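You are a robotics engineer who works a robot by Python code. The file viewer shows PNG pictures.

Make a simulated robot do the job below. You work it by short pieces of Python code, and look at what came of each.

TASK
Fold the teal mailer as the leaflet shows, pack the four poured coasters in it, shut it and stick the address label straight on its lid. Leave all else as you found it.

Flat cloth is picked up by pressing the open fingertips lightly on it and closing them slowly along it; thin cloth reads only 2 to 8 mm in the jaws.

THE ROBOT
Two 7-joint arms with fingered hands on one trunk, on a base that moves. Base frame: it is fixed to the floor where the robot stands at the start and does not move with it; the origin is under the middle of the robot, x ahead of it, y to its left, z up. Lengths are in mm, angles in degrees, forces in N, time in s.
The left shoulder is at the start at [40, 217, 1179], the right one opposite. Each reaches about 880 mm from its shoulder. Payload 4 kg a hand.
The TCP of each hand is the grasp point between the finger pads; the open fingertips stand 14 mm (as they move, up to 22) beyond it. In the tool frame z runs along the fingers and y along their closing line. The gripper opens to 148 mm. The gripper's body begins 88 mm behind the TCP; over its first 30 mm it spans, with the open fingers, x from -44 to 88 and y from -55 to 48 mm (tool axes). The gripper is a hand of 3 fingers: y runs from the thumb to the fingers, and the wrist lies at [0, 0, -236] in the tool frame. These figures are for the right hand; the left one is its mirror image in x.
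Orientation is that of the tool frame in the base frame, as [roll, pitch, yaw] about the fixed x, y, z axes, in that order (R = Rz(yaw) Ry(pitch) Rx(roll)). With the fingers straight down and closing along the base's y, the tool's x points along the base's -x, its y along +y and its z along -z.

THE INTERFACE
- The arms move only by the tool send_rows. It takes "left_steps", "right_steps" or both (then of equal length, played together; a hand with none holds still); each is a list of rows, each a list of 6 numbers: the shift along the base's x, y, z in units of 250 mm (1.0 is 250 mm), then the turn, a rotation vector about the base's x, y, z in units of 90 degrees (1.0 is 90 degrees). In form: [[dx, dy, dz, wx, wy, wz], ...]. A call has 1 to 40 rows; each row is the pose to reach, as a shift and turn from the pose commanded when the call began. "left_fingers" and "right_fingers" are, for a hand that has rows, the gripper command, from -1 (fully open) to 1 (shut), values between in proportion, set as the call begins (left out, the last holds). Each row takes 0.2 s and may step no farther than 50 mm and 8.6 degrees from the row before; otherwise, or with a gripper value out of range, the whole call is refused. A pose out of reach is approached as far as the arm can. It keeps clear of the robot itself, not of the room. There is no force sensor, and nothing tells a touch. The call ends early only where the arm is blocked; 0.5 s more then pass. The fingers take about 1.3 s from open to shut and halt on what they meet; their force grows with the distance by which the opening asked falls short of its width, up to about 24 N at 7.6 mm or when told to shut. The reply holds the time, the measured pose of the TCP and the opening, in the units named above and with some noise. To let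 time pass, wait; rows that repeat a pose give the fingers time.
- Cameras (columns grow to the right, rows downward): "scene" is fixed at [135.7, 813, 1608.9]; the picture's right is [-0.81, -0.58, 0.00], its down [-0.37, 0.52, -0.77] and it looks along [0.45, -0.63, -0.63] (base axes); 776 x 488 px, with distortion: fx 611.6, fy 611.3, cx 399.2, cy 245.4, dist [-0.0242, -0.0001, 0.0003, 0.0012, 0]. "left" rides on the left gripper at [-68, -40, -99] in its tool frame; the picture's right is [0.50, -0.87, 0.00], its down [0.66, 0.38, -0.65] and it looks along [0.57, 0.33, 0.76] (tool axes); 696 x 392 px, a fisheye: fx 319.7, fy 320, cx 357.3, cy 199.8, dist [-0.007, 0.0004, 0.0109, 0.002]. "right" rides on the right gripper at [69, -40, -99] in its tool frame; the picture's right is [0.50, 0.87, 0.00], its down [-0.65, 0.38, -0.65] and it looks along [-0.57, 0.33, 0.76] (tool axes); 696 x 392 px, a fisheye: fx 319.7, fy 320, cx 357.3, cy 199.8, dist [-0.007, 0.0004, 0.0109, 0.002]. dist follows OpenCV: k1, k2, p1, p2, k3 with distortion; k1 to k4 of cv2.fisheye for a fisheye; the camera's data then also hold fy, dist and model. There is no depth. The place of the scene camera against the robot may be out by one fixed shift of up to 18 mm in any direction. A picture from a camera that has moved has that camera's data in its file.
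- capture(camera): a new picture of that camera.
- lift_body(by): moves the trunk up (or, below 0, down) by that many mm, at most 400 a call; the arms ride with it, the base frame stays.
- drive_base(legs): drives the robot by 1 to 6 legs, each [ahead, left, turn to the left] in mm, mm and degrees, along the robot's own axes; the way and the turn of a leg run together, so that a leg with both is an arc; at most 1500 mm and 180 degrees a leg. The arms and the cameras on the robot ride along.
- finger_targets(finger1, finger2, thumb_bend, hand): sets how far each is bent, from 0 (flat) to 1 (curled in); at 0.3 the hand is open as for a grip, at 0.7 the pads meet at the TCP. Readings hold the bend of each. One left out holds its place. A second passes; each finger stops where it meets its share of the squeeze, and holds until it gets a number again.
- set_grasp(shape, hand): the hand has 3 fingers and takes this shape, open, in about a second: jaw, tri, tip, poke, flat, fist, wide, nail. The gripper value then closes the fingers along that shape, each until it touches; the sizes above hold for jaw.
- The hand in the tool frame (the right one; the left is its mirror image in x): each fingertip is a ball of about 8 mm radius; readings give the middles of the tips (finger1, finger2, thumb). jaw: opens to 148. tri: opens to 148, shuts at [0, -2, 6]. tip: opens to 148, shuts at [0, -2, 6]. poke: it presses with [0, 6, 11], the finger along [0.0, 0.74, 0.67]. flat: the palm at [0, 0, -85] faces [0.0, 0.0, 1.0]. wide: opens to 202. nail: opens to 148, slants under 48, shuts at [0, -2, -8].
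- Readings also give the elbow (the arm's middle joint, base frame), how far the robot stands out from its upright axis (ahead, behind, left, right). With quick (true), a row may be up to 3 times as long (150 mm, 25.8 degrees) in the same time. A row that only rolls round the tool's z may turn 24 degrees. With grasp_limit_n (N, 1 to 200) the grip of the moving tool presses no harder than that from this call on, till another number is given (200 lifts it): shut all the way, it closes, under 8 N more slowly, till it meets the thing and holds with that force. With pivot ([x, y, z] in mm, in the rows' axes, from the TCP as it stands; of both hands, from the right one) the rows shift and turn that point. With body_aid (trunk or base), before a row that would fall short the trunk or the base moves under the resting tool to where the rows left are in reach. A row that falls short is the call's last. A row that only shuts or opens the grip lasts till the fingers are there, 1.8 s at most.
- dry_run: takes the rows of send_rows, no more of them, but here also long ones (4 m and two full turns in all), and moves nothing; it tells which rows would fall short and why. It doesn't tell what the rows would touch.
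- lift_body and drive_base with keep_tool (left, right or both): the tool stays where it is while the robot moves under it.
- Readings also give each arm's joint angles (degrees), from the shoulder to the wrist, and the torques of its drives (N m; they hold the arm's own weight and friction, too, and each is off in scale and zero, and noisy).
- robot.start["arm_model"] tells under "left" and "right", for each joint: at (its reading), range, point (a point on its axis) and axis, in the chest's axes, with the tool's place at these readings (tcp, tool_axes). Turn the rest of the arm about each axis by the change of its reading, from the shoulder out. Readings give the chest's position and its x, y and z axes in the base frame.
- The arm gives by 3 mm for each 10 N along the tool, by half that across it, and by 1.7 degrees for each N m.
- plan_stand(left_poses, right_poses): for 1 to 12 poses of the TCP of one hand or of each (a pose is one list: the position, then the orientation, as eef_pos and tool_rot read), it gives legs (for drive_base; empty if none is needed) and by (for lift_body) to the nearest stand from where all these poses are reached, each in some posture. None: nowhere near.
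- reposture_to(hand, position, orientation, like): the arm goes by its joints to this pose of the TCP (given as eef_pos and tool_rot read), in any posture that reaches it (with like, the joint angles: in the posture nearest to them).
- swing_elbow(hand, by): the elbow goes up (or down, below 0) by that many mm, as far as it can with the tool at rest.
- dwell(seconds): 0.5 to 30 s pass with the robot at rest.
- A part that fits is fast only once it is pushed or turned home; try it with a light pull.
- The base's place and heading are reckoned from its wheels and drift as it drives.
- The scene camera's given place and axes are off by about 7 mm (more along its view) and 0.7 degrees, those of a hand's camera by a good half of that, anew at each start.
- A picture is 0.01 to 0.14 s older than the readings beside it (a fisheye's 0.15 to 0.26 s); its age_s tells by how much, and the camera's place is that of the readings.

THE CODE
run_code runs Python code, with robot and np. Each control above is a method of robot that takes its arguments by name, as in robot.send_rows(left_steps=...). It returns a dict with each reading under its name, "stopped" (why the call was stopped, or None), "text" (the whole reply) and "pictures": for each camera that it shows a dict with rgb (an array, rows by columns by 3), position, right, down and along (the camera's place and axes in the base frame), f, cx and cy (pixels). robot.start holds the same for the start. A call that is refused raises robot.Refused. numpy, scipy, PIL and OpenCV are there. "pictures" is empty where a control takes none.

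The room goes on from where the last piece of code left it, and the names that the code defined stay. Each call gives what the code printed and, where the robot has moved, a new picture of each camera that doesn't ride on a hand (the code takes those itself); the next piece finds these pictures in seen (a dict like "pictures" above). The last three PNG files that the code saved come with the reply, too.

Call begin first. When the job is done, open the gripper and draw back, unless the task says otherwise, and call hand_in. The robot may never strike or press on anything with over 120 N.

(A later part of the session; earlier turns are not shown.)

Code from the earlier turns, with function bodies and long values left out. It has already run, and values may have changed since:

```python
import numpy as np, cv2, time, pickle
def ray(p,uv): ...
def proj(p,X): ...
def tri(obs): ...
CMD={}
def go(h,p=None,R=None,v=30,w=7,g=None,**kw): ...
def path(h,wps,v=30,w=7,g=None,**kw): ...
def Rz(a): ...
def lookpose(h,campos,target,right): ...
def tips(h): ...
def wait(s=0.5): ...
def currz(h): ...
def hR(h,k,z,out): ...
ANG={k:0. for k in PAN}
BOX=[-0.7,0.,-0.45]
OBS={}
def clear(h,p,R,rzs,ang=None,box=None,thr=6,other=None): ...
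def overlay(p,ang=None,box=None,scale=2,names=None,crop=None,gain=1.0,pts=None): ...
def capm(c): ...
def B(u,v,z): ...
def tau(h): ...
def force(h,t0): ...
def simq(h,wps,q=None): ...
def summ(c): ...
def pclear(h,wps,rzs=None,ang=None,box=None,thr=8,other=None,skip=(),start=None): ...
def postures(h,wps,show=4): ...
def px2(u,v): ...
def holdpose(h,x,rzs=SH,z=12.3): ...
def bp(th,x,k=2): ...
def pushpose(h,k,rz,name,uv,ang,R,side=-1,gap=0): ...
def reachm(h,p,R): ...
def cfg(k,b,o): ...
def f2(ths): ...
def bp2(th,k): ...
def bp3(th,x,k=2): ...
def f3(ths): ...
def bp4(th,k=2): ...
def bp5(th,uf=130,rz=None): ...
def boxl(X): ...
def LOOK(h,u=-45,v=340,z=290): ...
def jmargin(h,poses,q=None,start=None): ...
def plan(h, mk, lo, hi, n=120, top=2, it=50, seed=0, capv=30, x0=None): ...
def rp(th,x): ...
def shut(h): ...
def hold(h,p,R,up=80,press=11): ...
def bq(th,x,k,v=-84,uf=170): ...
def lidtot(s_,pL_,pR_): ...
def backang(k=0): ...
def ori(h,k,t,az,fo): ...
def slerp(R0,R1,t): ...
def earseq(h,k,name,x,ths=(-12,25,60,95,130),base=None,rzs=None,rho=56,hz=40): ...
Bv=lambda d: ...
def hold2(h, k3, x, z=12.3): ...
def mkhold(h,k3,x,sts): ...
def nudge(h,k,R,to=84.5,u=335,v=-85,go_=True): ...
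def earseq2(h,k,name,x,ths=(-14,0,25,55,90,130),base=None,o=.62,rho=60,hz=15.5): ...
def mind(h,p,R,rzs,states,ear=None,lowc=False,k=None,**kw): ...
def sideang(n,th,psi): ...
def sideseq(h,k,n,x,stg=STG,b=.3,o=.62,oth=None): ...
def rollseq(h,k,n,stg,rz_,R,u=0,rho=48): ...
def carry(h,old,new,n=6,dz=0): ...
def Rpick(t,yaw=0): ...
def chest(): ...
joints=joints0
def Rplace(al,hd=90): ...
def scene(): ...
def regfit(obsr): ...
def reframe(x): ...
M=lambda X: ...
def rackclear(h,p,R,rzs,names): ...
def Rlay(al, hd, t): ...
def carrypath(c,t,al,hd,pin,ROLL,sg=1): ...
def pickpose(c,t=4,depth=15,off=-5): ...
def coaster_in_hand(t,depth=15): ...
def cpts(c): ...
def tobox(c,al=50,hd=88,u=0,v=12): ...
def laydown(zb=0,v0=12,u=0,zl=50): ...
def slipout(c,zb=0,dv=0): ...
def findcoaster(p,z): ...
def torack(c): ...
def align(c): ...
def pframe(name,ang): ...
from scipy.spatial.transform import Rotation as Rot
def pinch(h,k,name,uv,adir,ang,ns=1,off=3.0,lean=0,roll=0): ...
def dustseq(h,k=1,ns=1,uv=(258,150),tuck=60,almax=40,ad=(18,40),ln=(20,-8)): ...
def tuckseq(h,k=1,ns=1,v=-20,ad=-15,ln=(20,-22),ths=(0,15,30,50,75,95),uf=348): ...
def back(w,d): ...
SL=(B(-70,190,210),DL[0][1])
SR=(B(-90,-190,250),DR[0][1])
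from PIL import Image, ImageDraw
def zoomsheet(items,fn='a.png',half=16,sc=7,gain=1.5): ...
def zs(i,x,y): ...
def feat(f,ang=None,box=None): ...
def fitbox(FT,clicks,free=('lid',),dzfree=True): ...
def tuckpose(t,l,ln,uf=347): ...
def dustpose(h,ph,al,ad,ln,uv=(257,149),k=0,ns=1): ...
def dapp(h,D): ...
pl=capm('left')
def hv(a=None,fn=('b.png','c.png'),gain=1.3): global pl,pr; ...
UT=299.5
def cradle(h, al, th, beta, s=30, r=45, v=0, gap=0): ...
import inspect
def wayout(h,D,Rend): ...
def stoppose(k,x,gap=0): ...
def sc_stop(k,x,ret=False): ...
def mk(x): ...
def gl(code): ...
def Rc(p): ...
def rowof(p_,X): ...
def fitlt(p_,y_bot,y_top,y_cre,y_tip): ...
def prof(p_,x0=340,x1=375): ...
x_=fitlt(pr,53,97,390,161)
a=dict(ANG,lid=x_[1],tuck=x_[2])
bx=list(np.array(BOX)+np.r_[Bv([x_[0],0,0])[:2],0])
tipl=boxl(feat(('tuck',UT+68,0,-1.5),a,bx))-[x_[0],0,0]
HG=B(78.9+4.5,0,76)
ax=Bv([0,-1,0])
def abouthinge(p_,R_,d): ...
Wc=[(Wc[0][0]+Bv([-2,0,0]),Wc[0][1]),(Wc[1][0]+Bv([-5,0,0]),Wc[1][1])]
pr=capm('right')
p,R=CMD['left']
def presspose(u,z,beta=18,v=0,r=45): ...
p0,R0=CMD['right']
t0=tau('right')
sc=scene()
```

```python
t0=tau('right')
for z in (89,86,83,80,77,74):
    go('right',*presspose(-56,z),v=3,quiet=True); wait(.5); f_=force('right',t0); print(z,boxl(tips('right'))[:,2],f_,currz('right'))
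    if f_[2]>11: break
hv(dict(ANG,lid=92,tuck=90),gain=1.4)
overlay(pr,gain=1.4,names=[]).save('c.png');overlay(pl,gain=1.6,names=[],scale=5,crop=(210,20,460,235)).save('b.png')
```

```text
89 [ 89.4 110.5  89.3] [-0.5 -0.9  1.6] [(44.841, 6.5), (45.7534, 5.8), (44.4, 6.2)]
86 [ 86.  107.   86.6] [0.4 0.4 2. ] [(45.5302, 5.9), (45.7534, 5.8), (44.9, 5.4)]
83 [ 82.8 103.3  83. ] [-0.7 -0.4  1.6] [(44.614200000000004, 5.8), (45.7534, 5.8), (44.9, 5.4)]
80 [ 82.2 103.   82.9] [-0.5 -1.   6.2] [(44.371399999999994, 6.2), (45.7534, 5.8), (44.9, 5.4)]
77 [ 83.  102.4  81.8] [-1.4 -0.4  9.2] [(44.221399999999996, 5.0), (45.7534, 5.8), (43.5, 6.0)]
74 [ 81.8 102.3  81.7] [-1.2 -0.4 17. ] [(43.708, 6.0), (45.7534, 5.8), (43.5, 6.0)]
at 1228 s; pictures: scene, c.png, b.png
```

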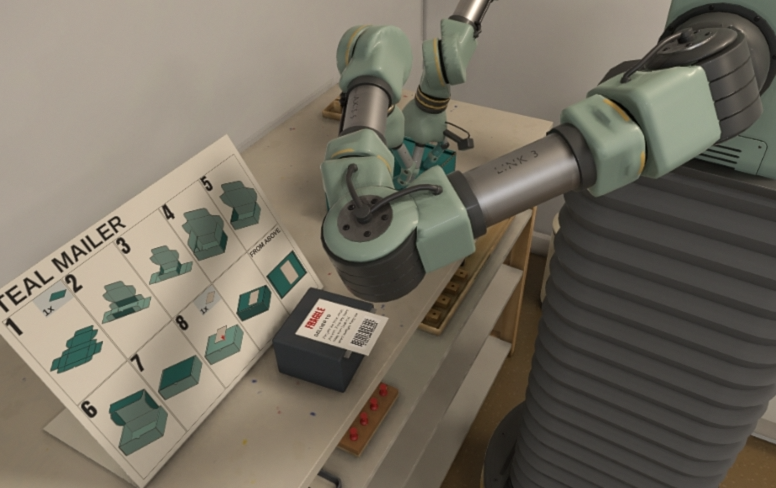

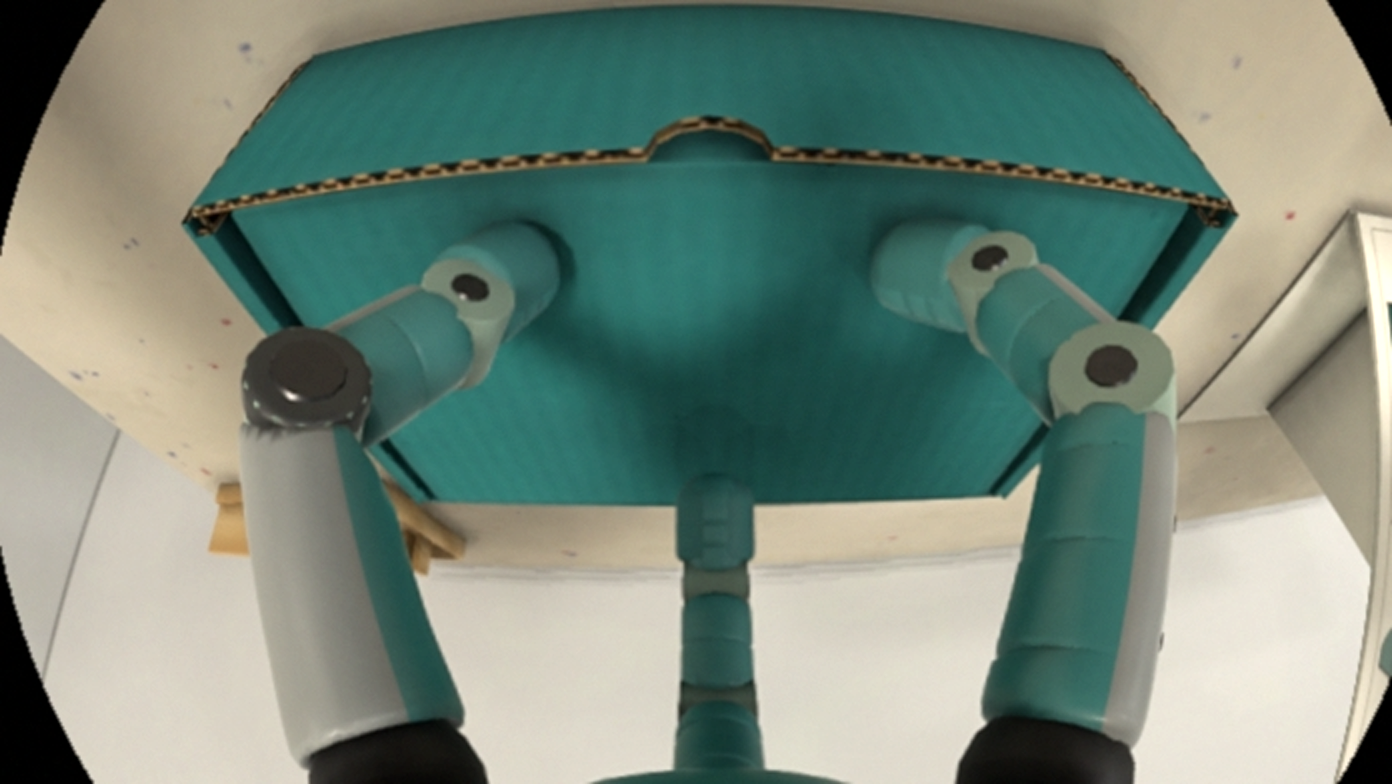

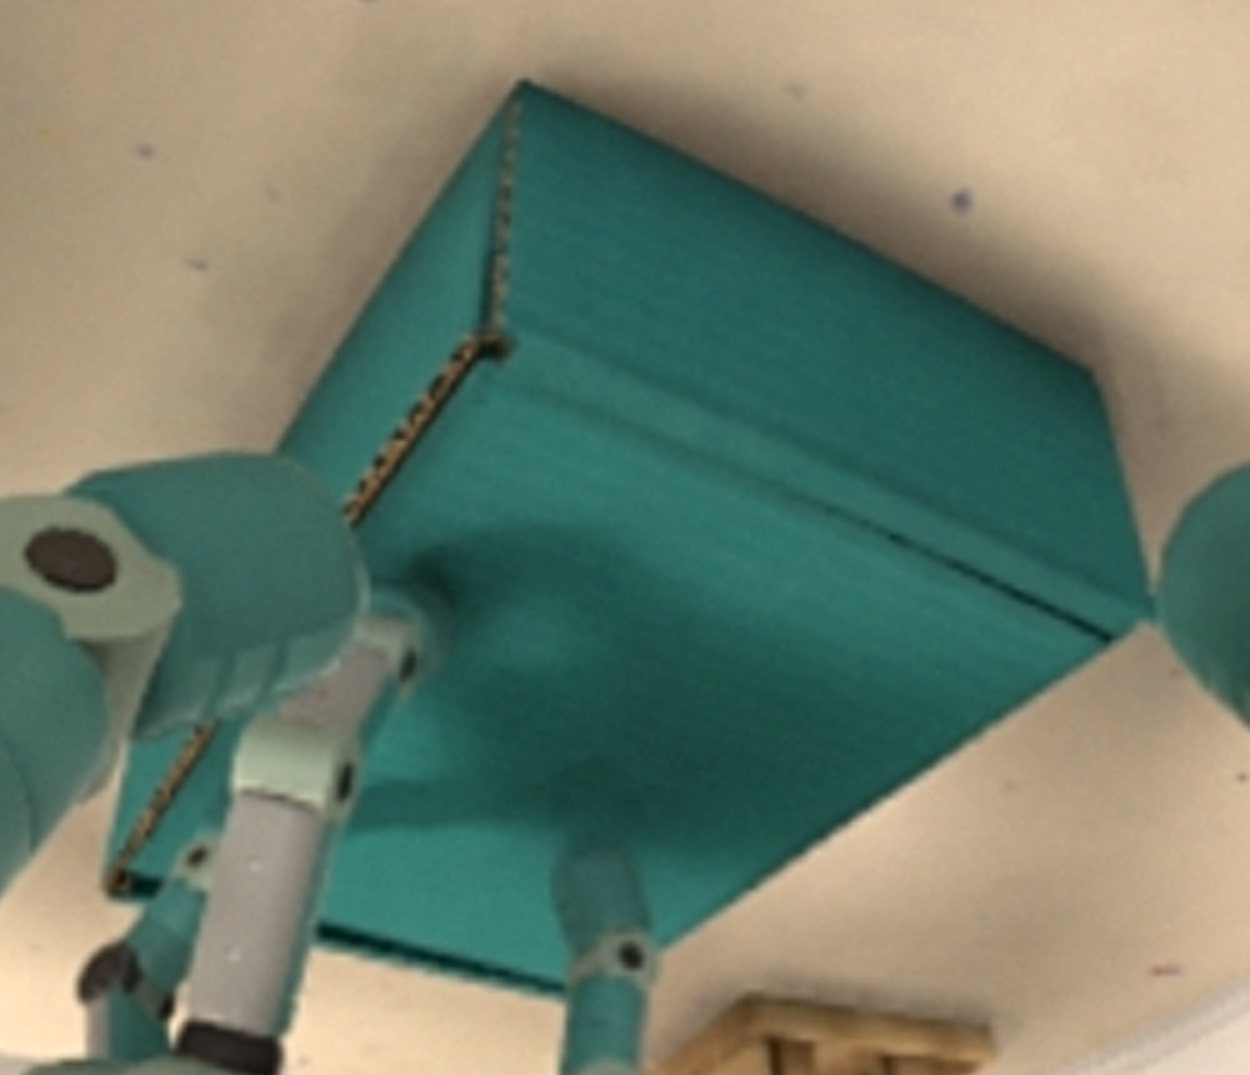

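```python
go('right',*presspose(-56,92),v=3); go('right',*presspose(-80,125,beta=30),v=10); wait(1)
pr=capm('right'); pr_a=pr; wait(8); pr=capm('right'); pl=capm('left')
overlay(pr,gain=1.4,names=[]).save('c.png');overlay(pl,gain=1.6,names=[],scale=5,crop=(210,20,460,235)).save('b.png')
print(np.abs(pr['rgb'].astype(float)-pr_a['rgb']).mean()); prof(pr_a,290,310); prof(pr,290,310)
```

```text
right pos [-32.7  12.  104. ] err [-1.1 -1.1 -0.7] aerr [0.  0.3 0.1] gap 75.1 q [  98.    6. -125.   98.   91.  -66.   60.] t 1230.0
right pos [-59.4  14.5 140.9] err [-0.8 -0.5 -0.5] aerr [ 0.3 -0.   0.1] gap 74.7 q [ 104.    4. -128.  114.   78.  -76.   86.] t 1231.6
5.462001036046603
[(93, 32), (97, 46), (355, 57), (423, 16), (435, 21), (441, 10)]
[(93, 30), (99, 47), (103, 33), (355, 52), (423, 15), (435, 19), (441, 12)]
at 1241 s; pictures: scene, c.png, b.png
```

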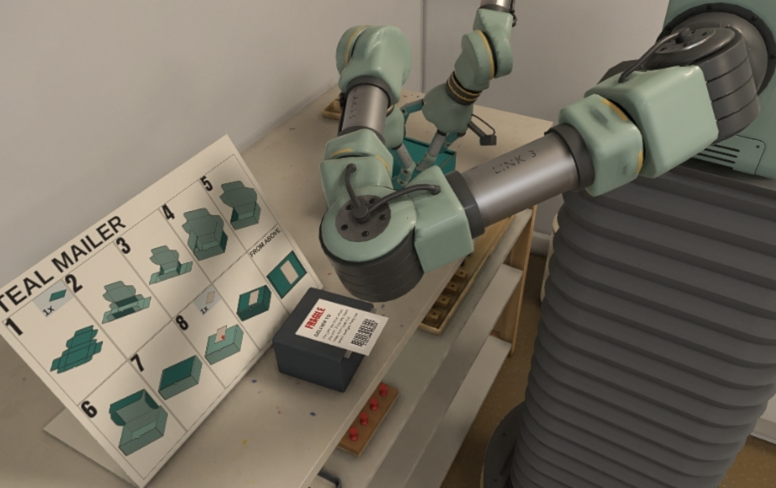

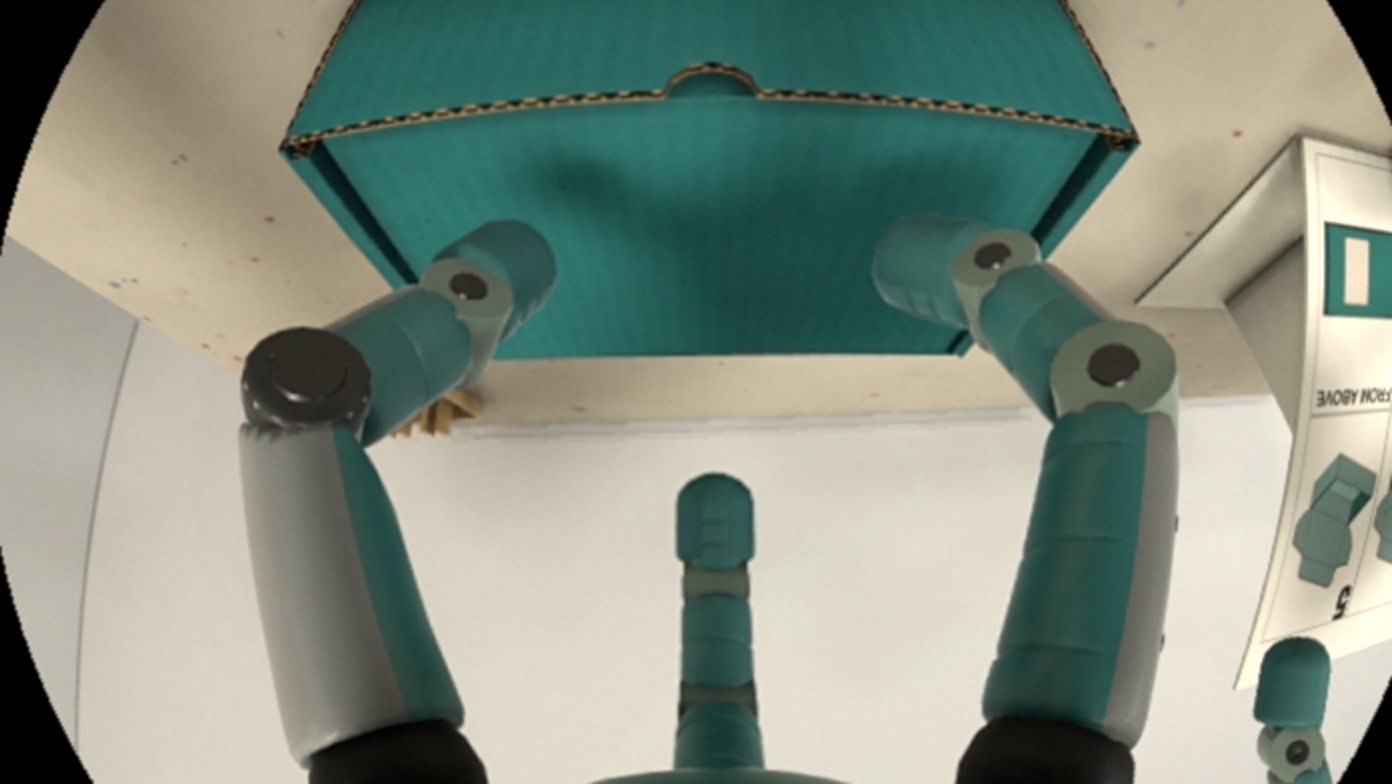

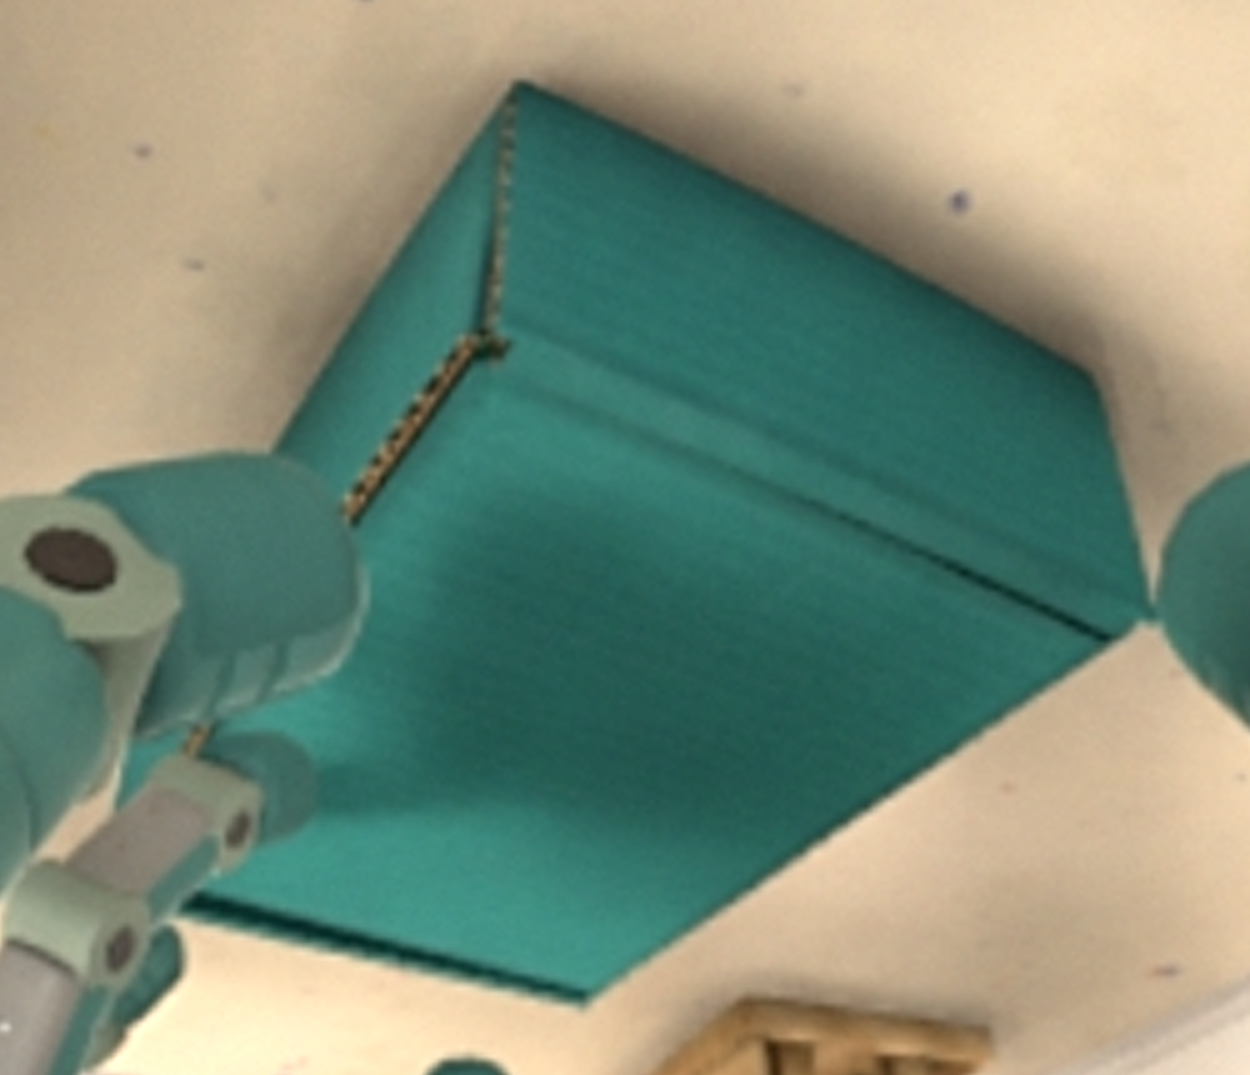

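```python
ANG.update(lid=93,tuck=88)
go('right',B(-70,-170,230),slerp(CMD['right'][1],SR[1],.7),v=30)
print(robot.swing_elbow(hand='left',by=90)['stopped']); wait(.5); print(joints('left'))
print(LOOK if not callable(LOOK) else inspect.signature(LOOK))
for cp,tg in (((-170,370,250),(30,400,70)),((-190,300,270),(-60,420,70)),((-200,420,300),(-100,420,80))):
    for rt in ((0,-1,0),(0,1,0),(1,-1,0),(-1,-1,0),(-1,0,0),(1,0,0)):
        w=lookpose('left',np.array(cp,float),np.array(tg,float),np.array(rt,float))
        print(cp,rt,w[0].round(0),w[1].apply([0,0,1]).round(2),summ(clear('left',w[0],w[1],[(82,6)]*3,thr=25)),simq('left',[w]))
```

```text
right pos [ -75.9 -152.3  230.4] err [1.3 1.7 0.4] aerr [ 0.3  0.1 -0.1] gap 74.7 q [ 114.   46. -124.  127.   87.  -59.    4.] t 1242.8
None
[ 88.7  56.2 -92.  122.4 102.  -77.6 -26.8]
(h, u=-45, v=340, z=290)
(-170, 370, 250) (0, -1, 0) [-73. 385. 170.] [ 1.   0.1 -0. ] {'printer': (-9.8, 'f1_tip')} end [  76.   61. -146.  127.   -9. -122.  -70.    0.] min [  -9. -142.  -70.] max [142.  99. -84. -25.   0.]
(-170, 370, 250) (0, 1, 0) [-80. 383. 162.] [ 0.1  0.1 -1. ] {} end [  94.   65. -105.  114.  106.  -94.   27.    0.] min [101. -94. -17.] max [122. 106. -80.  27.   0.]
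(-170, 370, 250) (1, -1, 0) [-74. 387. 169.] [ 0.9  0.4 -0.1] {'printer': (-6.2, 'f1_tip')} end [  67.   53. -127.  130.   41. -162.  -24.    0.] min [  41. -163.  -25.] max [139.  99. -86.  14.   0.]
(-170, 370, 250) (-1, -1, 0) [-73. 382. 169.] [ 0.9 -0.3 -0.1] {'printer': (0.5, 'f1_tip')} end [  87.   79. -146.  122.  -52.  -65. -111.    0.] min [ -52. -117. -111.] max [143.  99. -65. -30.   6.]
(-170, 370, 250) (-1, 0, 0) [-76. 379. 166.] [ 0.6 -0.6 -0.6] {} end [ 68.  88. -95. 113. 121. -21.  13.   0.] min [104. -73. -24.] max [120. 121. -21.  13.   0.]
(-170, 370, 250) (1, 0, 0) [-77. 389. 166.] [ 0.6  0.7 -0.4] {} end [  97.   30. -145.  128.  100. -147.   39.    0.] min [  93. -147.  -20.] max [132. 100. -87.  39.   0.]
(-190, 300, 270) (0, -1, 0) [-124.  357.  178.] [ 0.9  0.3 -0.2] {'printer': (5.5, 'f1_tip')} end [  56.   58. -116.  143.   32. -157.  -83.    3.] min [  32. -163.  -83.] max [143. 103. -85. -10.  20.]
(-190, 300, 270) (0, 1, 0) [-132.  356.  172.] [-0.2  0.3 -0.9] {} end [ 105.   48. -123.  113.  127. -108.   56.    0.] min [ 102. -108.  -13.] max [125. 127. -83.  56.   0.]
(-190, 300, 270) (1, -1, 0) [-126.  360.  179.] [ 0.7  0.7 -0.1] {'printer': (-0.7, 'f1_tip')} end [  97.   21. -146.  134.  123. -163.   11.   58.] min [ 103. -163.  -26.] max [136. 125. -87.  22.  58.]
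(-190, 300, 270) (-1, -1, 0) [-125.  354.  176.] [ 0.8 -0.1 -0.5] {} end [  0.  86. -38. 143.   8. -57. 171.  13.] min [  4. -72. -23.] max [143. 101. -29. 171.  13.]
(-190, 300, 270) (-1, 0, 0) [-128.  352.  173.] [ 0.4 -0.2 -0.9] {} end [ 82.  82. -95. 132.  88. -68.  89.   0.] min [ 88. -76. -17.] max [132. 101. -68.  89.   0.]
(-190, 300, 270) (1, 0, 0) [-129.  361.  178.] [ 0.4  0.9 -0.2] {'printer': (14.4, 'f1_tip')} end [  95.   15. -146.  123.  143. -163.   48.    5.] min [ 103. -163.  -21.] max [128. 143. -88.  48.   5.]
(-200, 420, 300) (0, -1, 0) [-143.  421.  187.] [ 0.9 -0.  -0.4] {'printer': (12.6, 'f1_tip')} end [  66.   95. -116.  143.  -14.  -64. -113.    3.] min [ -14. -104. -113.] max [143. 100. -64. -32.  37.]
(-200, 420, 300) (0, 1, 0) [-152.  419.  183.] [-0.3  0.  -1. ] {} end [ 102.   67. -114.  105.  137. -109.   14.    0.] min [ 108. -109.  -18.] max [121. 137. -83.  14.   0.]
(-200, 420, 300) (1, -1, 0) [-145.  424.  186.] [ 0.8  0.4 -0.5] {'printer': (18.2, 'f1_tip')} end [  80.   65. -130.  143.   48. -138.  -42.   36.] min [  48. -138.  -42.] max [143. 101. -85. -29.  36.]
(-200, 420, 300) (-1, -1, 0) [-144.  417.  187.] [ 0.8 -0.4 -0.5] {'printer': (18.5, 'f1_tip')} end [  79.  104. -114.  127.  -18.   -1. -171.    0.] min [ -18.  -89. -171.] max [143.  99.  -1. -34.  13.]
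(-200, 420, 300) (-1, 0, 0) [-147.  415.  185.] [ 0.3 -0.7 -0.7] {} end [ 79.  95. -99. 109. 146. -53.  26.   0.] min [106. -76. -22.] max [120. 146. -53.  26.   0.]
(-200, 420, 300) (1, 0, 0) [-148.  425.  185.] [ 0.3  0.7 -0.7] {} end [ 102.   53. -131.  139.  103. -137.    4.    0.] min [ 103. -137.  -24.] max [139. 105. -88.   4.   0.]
at 1245 s; pictures: scene
```

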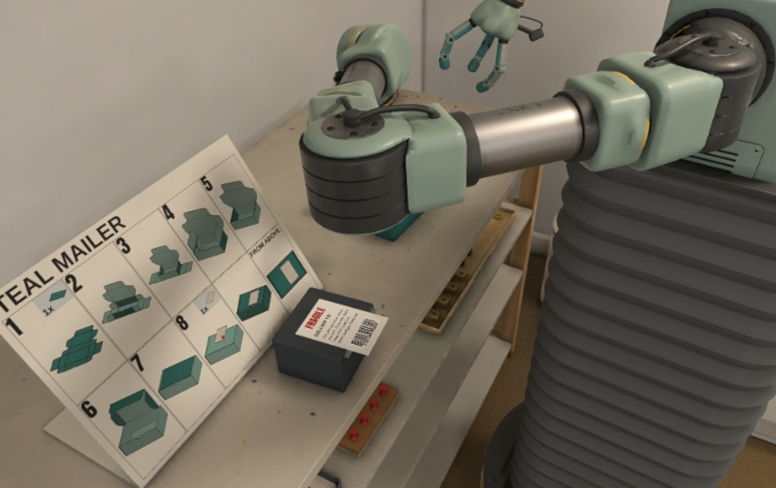

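```python
def lk(cp,tg,rt=(0,1,0)): return lookpose('left',np.array(cp,float),np.array(tg,float),np.array(rt,float))
V=[lk((-165,390,245),(30,400,60)),lk((-230,420,290),(-120,420,80)),lk((-170,300,250),(-130,420,85),(-1,.3,0))]
print(pclear('left',V,[(82,6)]*3,thr=40),simq('left',V))
go('left',*V[0],g=-1); wait(.5); L1=capm('left')
Image.fromarray(L1['rgb']).rotate(180).resize((1392,784),Image.BICUBIC).save('a.png')
go('left',*V[1]); wait(.5); L2=capm('left')
Image.fromarray(L2['rgb']).rotate(180).resize((1392,784),Image.BICUBIC).save('b.png')
```

```text
{'printer': (38.6, 'f1_tip')} end [  98.   70. -113.  121.  112.  -86.   91.    0.] min [ 102. -108.  -19.] max [121. 132. -80.  91.   0.]
left pos [-77.  392.7 153.1] err [-0.3 -1.4 -1.3] aerr [-0.  -0.2  0.1] gap 147.3 q [  91.   67. -102.  112.  107.  -91.   18.] t 1248.2
left pos [-175.3  418.5  173.7] err [ 0.5 -0.8 -1.9] aerr [-0.1 -0.2 -0.1] gap 147.3 q [  97.   73. -106.  114.  132. -109.   18.] t 1250.1
at 1251 s; pictures: scene, a.png, b.png
```

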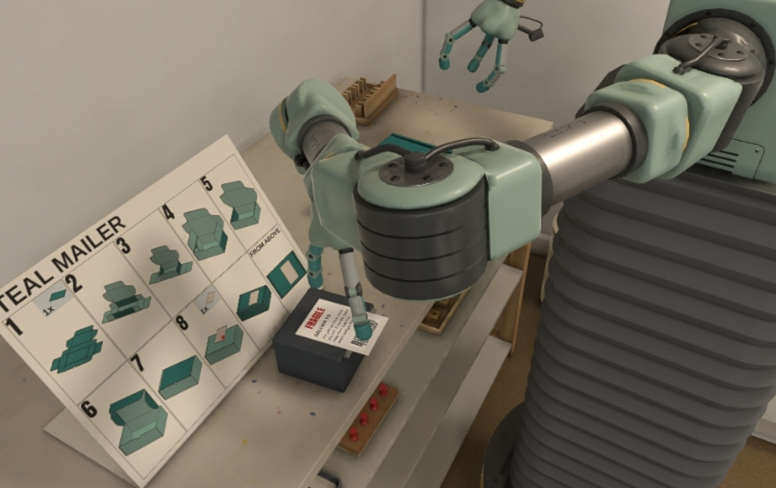

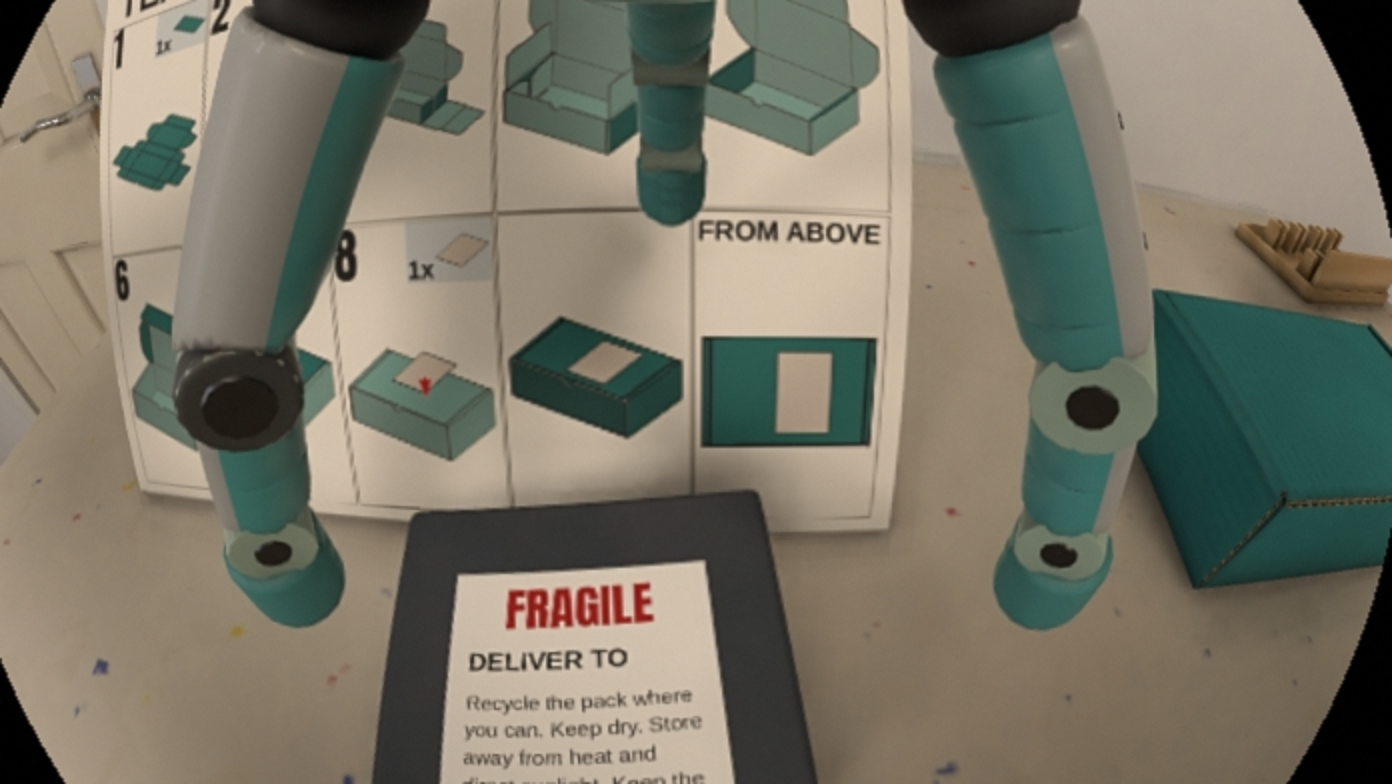

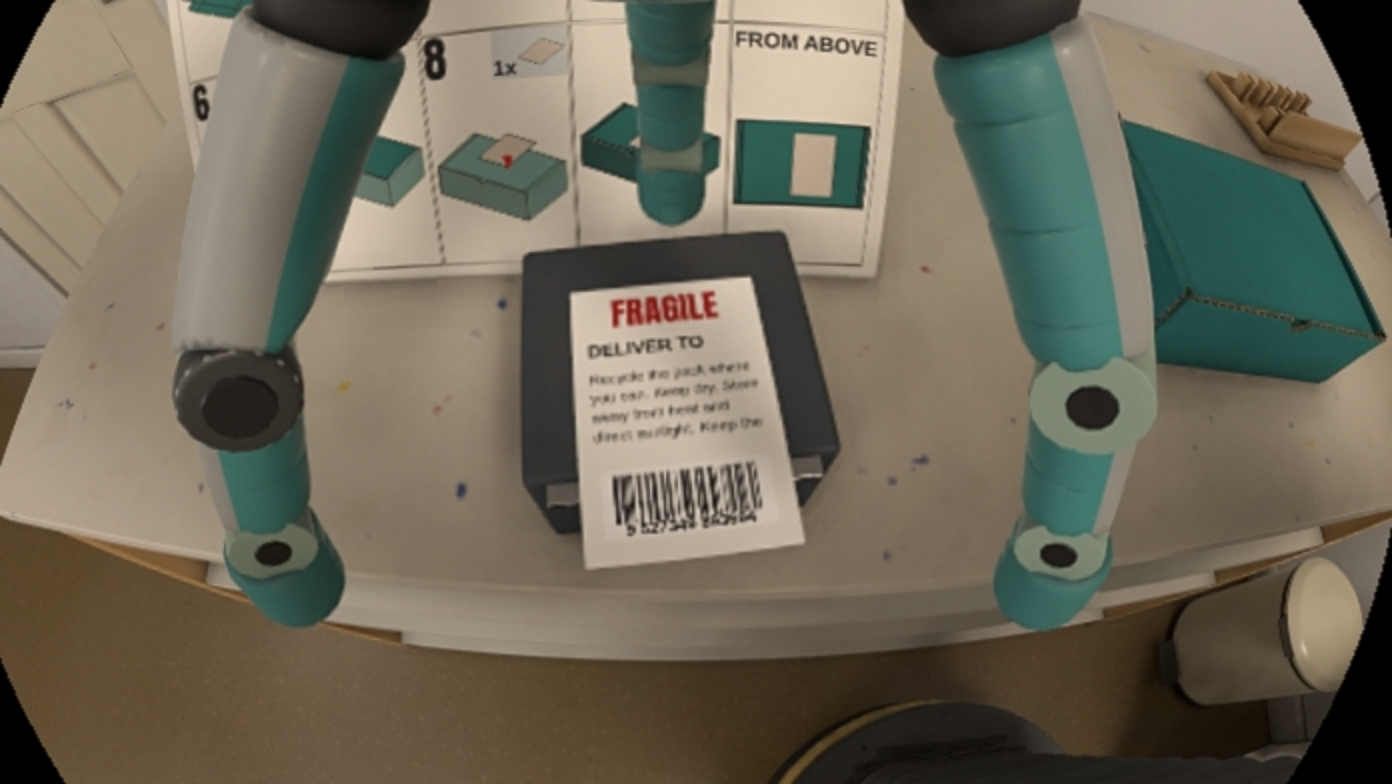

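```python
go('left',*V[2]); wait(.5); L3=capm('left')
Image.fromarray(L3['rgb']).rotate(180).resize((1392,784),Image.BICUBIC).save('b.png')
def planeview(p_,o,ex,ey,xr,yr,s=8,gain=1.3):
    xs=np.arange(xr[0],xr[1],1/s); ys=np.arange(yr[1],yr[0],-1/s); X=o+xs[None,:,None]*ex+ys[:,None,None]*ey
    uv=proj(p_,X.reshape(-1,3)).reshape(len(ys),len(xs),2).astype(np.float32)
    return np.clip(cv2.remap(p_['rgb'],uv[...,0],uv[...,1],cv2.INTER_CUBIC).astype(float)*gain,0,255).astype('uint8')
def un(x,y): return np.array([695-(x/2-.25),391-(y/2-.25)])
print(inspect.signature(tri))
pts=[((703,337),(735,121)),((876,339),(871,126)),((869,446),(864,208)),((703,445),(734,204))]
def tri2(obs):
    A=np.zeros((3,3)); b_=np.zeros(3)
    for p_,uv in obs:
        d=ray(p_,uv)[0]; Mx=np.eye(3)-np.outer(d,d); A+=Mx; b_+=Mx@np.array(p_['position'])
    X=np.linalg.solve(A,b_); return X,[np.round(proj(p_,X)[0]-uv,1).tolist() for p_,uv in obs]
for q1,q2 in pts: print(tri2([(L1,un(*q1)),(L2,un(*q2))]))
c0,hs,Rl=OBS['leaflet']; ey=Rl.apply([0,0,1]); ex=Rl.apply([0,-1,0]); print(ex,ey)
o=np.array(c0,float)
im=planeview(L1,o,ex,ey,(30,220),(-140,-30),s=7); Image.fromarray(im).save('a.png')
```

```text
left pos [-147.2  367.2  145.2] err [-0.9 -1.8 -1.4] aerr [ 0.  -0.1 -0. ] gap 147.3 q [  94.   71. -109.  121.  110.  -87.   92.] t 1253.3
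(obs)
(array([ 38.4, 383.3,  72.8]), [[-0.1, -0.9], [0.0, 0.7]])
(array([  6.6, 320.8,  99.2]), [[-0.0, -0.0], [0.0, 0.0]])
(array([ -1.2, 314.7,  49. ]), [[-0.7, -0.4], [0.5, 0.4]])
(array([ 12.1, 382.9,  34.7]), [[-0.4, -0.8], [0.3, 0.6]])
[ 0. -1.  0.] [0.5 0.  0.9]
at 1254 s; pictures: scene, b.png, a.png
```

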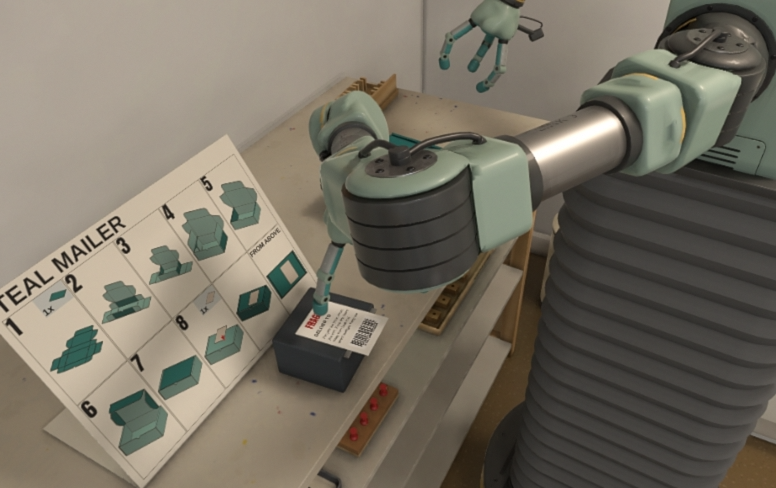

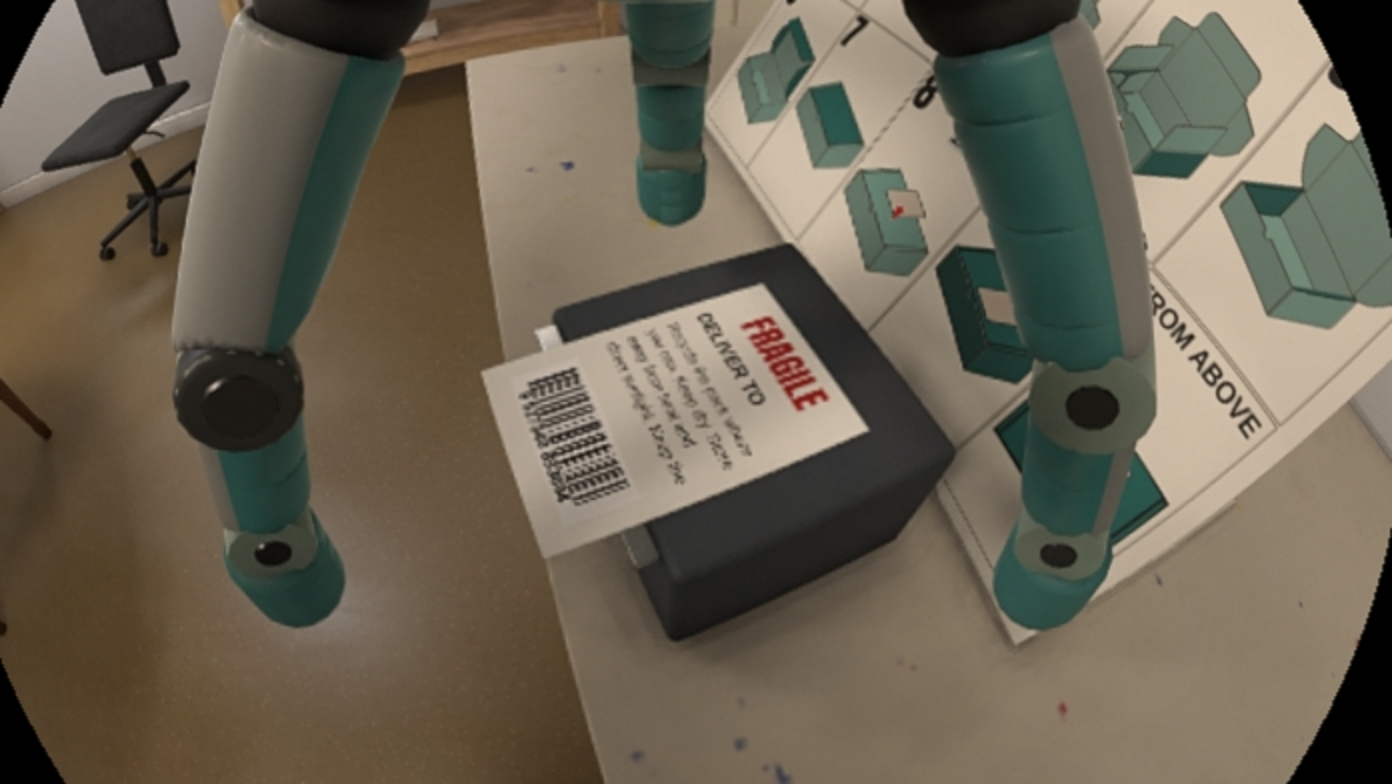

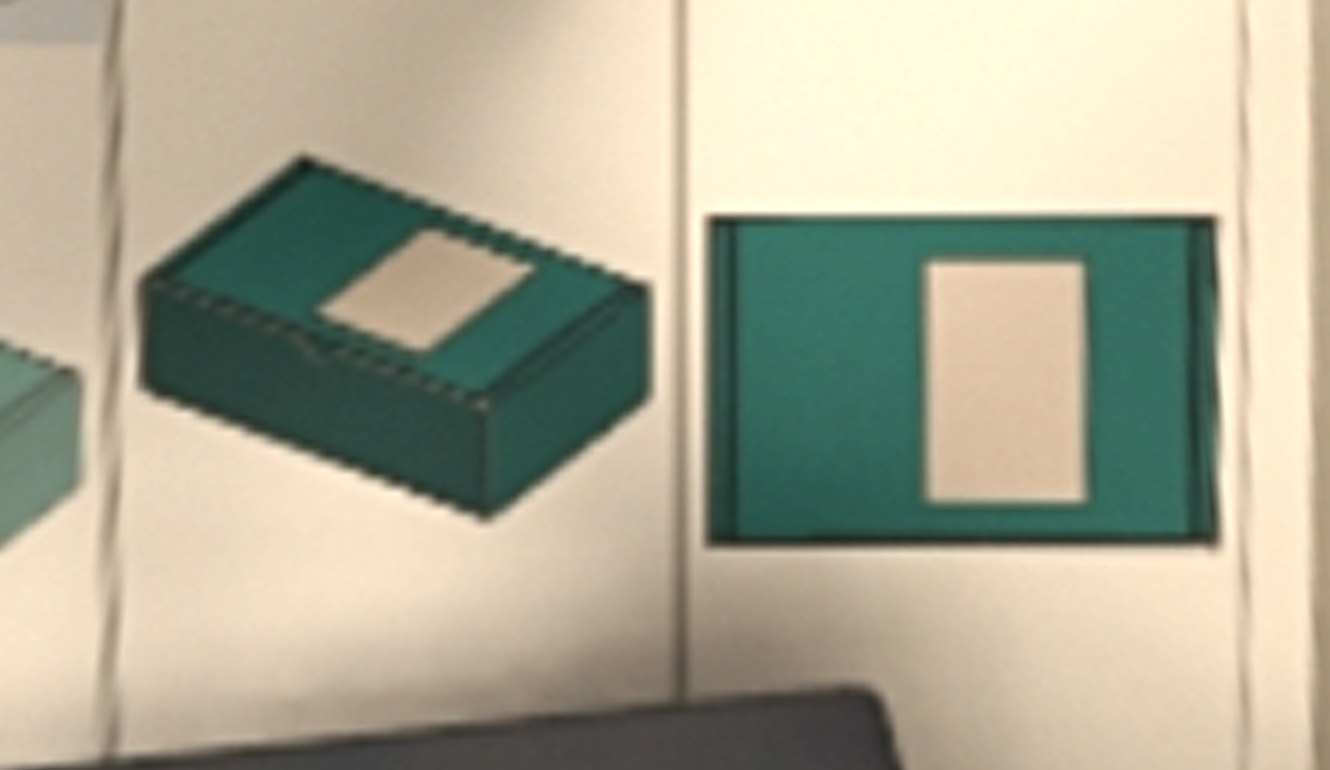

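```python
LC={}
for nm,obs in dict(FL=[(L1,(457,575)),(L2,(571,293)),(L3,(763,283))],FR=[(L1,(704,561)),(L2,(751,277)),(L3,(869,431))],NR=[(L2,(805,543)),(L3,(545,558))],NL=[(L2,(585,569)),(L3,(481,373))],
   pFL=[(L2,(524,485)),(L3,(553,309))],pFR=[(L2,(839,447)),(L3,(680,578))],pBR=[(L1,(757,491)),(L2,(785,232)),(L3,(953,452))],barL=[(L2,(547,505)),(L3,(536,330))],barR=[(L2,(824,472)),(L3,(637,568))]).items():
    X,e=tri2([(p_,un(*q)) for p_,q in obs]); LC[nm]=X; print(nm,X.round(1),e)
print(np.linalg.norm(LC['FL']-LC['FR']),np.linalg.norm(LC['NL']-LC['NR']),np.linalg.norm(LC['FL']-LC['NL']),np.linalg.norm(LC['FR']-LC['NR']))
d=(LC['FL']+LC['FR']-LC['NL']-LC['NR'])/2; print(np.degrees(np.arctan2(d[1],d[0])),d)
sc=scene(); overlay(sc,names=[],pts=np.array(list(LC.values())),scale=8,crop=(262,275,402,400),gain=1.2).save('a.png')
```

```text
FL [-78.4 458.7  76.7] [[0.1, 0.3], [0.2, 1.5], [1.3, -1.3]]
FR [-70.3 383.6  77. ] [[0.2, -0.0], [0.2, 1.4], [1.2, -1.2]]
NR [-182.1  371.3   76.3] [[1.2, 2.3], [2.3, -1.9]]
NL [-191.   446.6   75. ] [[0.8, 1.9], [1.5, -1.2]]
pFL [-160.2  470.7   73.9] [[0.7, 2.3], [1.7, -1.5]]
pFR [-146.   355.2   75.2] [[0.9, 2.0], [2.1, -1.9]]
pBR [-44.7 366.4  77.3] [[0.1, -0.6], [0.2, 1.3], [0.8, -0.9]]
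barL [-168.1  461.3   74.6] [[0.7, 1.9], [1.4, -1.2]]
barR [-156.4  361.8   75.5] [[0.6, 1.3], [1.4, -1.2]]
75.55737984105782 75.84254823830267 113.23902811684215 112.51773422518264
6.165478705147289 [112.2  12.1   1.2]
at 1254 s; pictures: a.png
```

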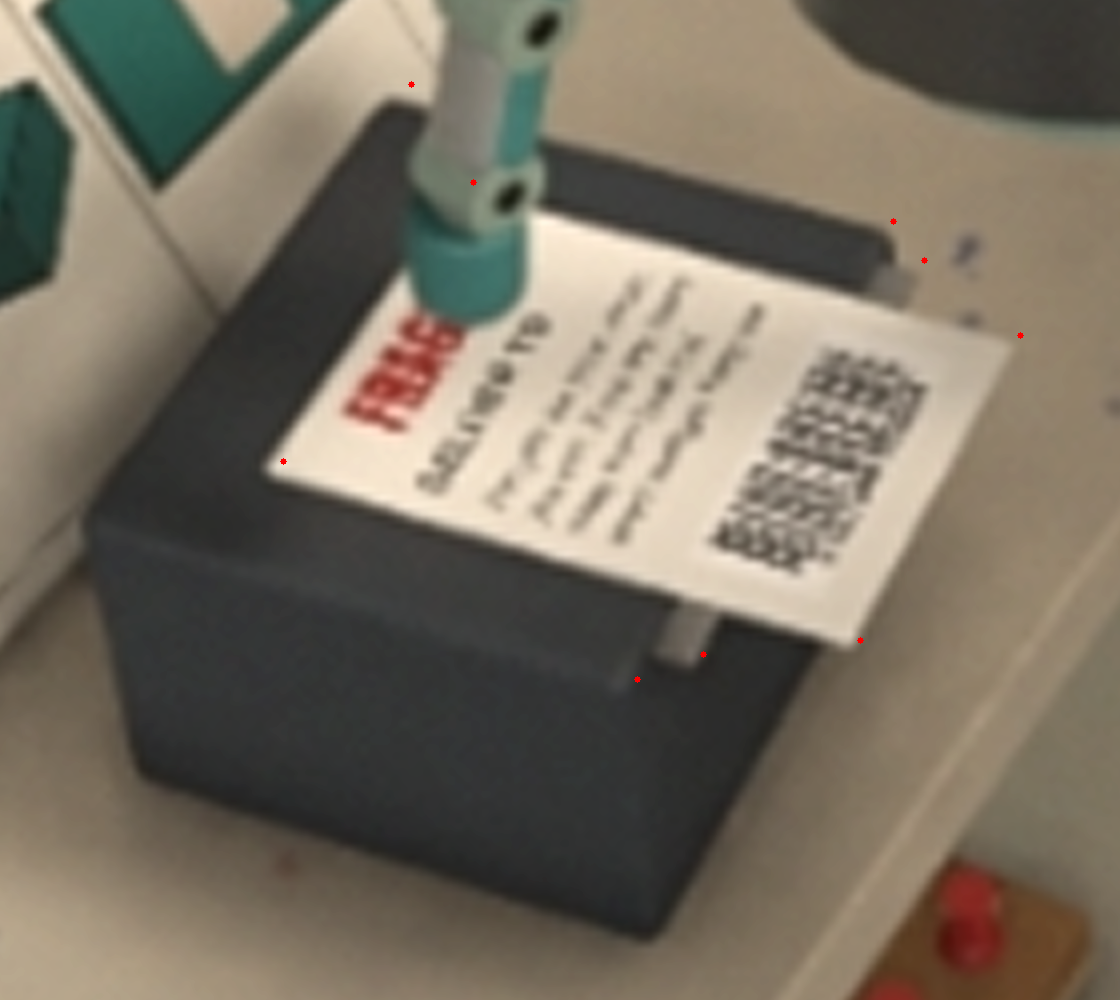

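```python
LN=(LC['NL']+LC['NR'])/2; LH=6.2
def labR(k,hd,pitch,up=1):
    z=Rz(hd).apply([np.cos(np.radians(pitch)),0,-np.sin(np.radians(pitch))]); n=Rz(hd).apply([np.sin(np.radians(pitch)),0,np.cos(np.radians(pitch))])
    return hR('left',k,z,up*n),z,n
def labpose(k,P,hd,pitch,up=1,off=2):
    R,z,n=labR(k,hd,pitch,up); return np.array(P,float)-off*up*n-6*z,R
PP=LN+Rz(LH).apply([11,0,0])
def labseq(k,up):
    dv=Rz(LH).apply([1,0,0])
    return [labpose(k,PP-dv*50+[0,0,5],LH,8,up),labpose(k,PP,LH,6,up),labpose(k,PP+[-5,0,60],LH,12,up),labpose(k,[-150,250,160],0,20,up),labpose(k,B(-46,-20,140),BOX[2],24,up),labpose(k,B(-46,-20,92),BOX[2],22,up),labpose(k,B(-110,-20,100),BOX[2],22,up)]
for k in (0,1,2):
    for up_ in (1,-1):
        S=labseq(k,up_); print(k,up_,'cam',(S[4][1].apply([-68,-40,-99])).round(0)); postures('left',S,show=2)
```

```text
0 1 cam [-79. -63.  76.]
  none; seeds 5
0 -1 cam [-101.   76.    5.]
  none; seeds 6
1 1 cam [-122.    9.  -32.]
  none; seeds 5
1 -1 cam [-58.   4. 112.]
  none; seeds 7
2 1 cam [-69.  73.  77.]
  none; seeds 4
2 -1 cam [-111.  -60.    4.]
  none; seeds 7
at 1254 s; pictures: none, as the robot has not moved
```

```python
S=labseq(0,1); print([round(reachm('left',*w)) for w in S])
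print('pick'); postures('left',S[:3],show=3); print('lay'); postures('left',S[4:],show=3)
for hyp in [(-640,50,451,-4),(-640,120,451,-4),(-700,120,451,-4),(-640,0,451,-4),(-640,50,350,-4)]:
    HYP=hyp; print('HYP',hyp,[round(reachm('left',*w)) for w in S], 'right', round(reachm('right',B(45,-20,90),presspose(0,0,25)[1])))
    for k in (0,2):
        postures('left',labseq(k,1),show=1)
HYP=None
```

```text
[362, 384, 308, 242, 401, 431, 393]
pick
  m8 [-15.  68. -66. 124.  73.  98. -26.] -> [ -8.  77. -64. 136.  90.  93. -30.] arm 161 printer
  m8 [  25.   68. -116.  124.  -29. -123. -128.] -> [  40.   77. -118.  136.  -26. -109. -141.] arm 161 printer
  m8 [  -7.   69.  -76.  124.  -44. -103. -143.] -> [  -0.   78.  -73.  136.  -33.  -96. -152.] arm 161 printer
lay
  m27 [ 36.  10. -76. 115. 113. 118. -89.] -> [ 26.  11. -82. 117. 100. 118. -87.] arm 50 printer
  m20 [  21.    4.  -59.  115.   -2. -104.  146.] -> [  13.    7.  -67.  117.  -14. -102.  152.] arm 99 printer
  m14 [  68.    8. -111.  115.   49. -135. -139.] -> [  54.    8. -112.  117.   44. -150. -133.] arm 93 printer
HYP (-640, 50, 451, -4) [379, 411, 340, 298, 465, 491, 445] right 609
  m6 [  40.   66. -117.  120.   85.  112.  -27.] -> [  58.   11. -104.  105.  127.  119.  -58.] arm 120 printer
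  m6 [  41.   65. -118.  120.   85.  113.   93.] -> [  58.   11. -105.  105.  127.  119.   63.] arm 123 printer
HYP (-640, 120, 451, -4) [364, 396, 322, 309, 507, 531, 487] right 594
  m8 [ 22.  58. -93. 124.  85. 109. -41.] -> [ 43.   1. -86.  94. 120. 110. -71.] arm 89 printer
  m8 [  7.  57. -74. 124.  88.  97.  79.] -> [ 35.  -0. -75.  94. 116. 103.  43.] arm 92 printer
HYP (-700, 120, 451, -4) [389, 426, 358, 353, 547, 569, 522] right 652
  m17 [ 20.  56. -80. 118.  97.  94. -37.] -> [ 44.   0. -79.  84. 128.  96. -66.] arm 132 printer
  m17 [ 16.  56. -73. 118.  98.  90.  82.] -> [ 42.  -0. -76.  84. 126.  94.  51.] arm 133 printer
HYP (-640, 0, 451, -4) [397, 428, 361, 300, 440, 467, 419] right 625
  m7 [  52.   69. -132.  116.   85.  111.  -16.] -> [  68.   15. -118.  111.  131.  121.  -45.] arm 143 table
  m7 [  44.   71. -122.  116.   86.  106.  105.] -> [  62.   17. -110.  111.  128.  119.   68.] arm 140 printer
HYP (-640, 50, 350, -4) [292, 328, 268, 238, 428, 444, 394] right 593
  none; seeds 5
  none; seeds 4
at 1254 s; pictures: none, as the robot has not moved
```

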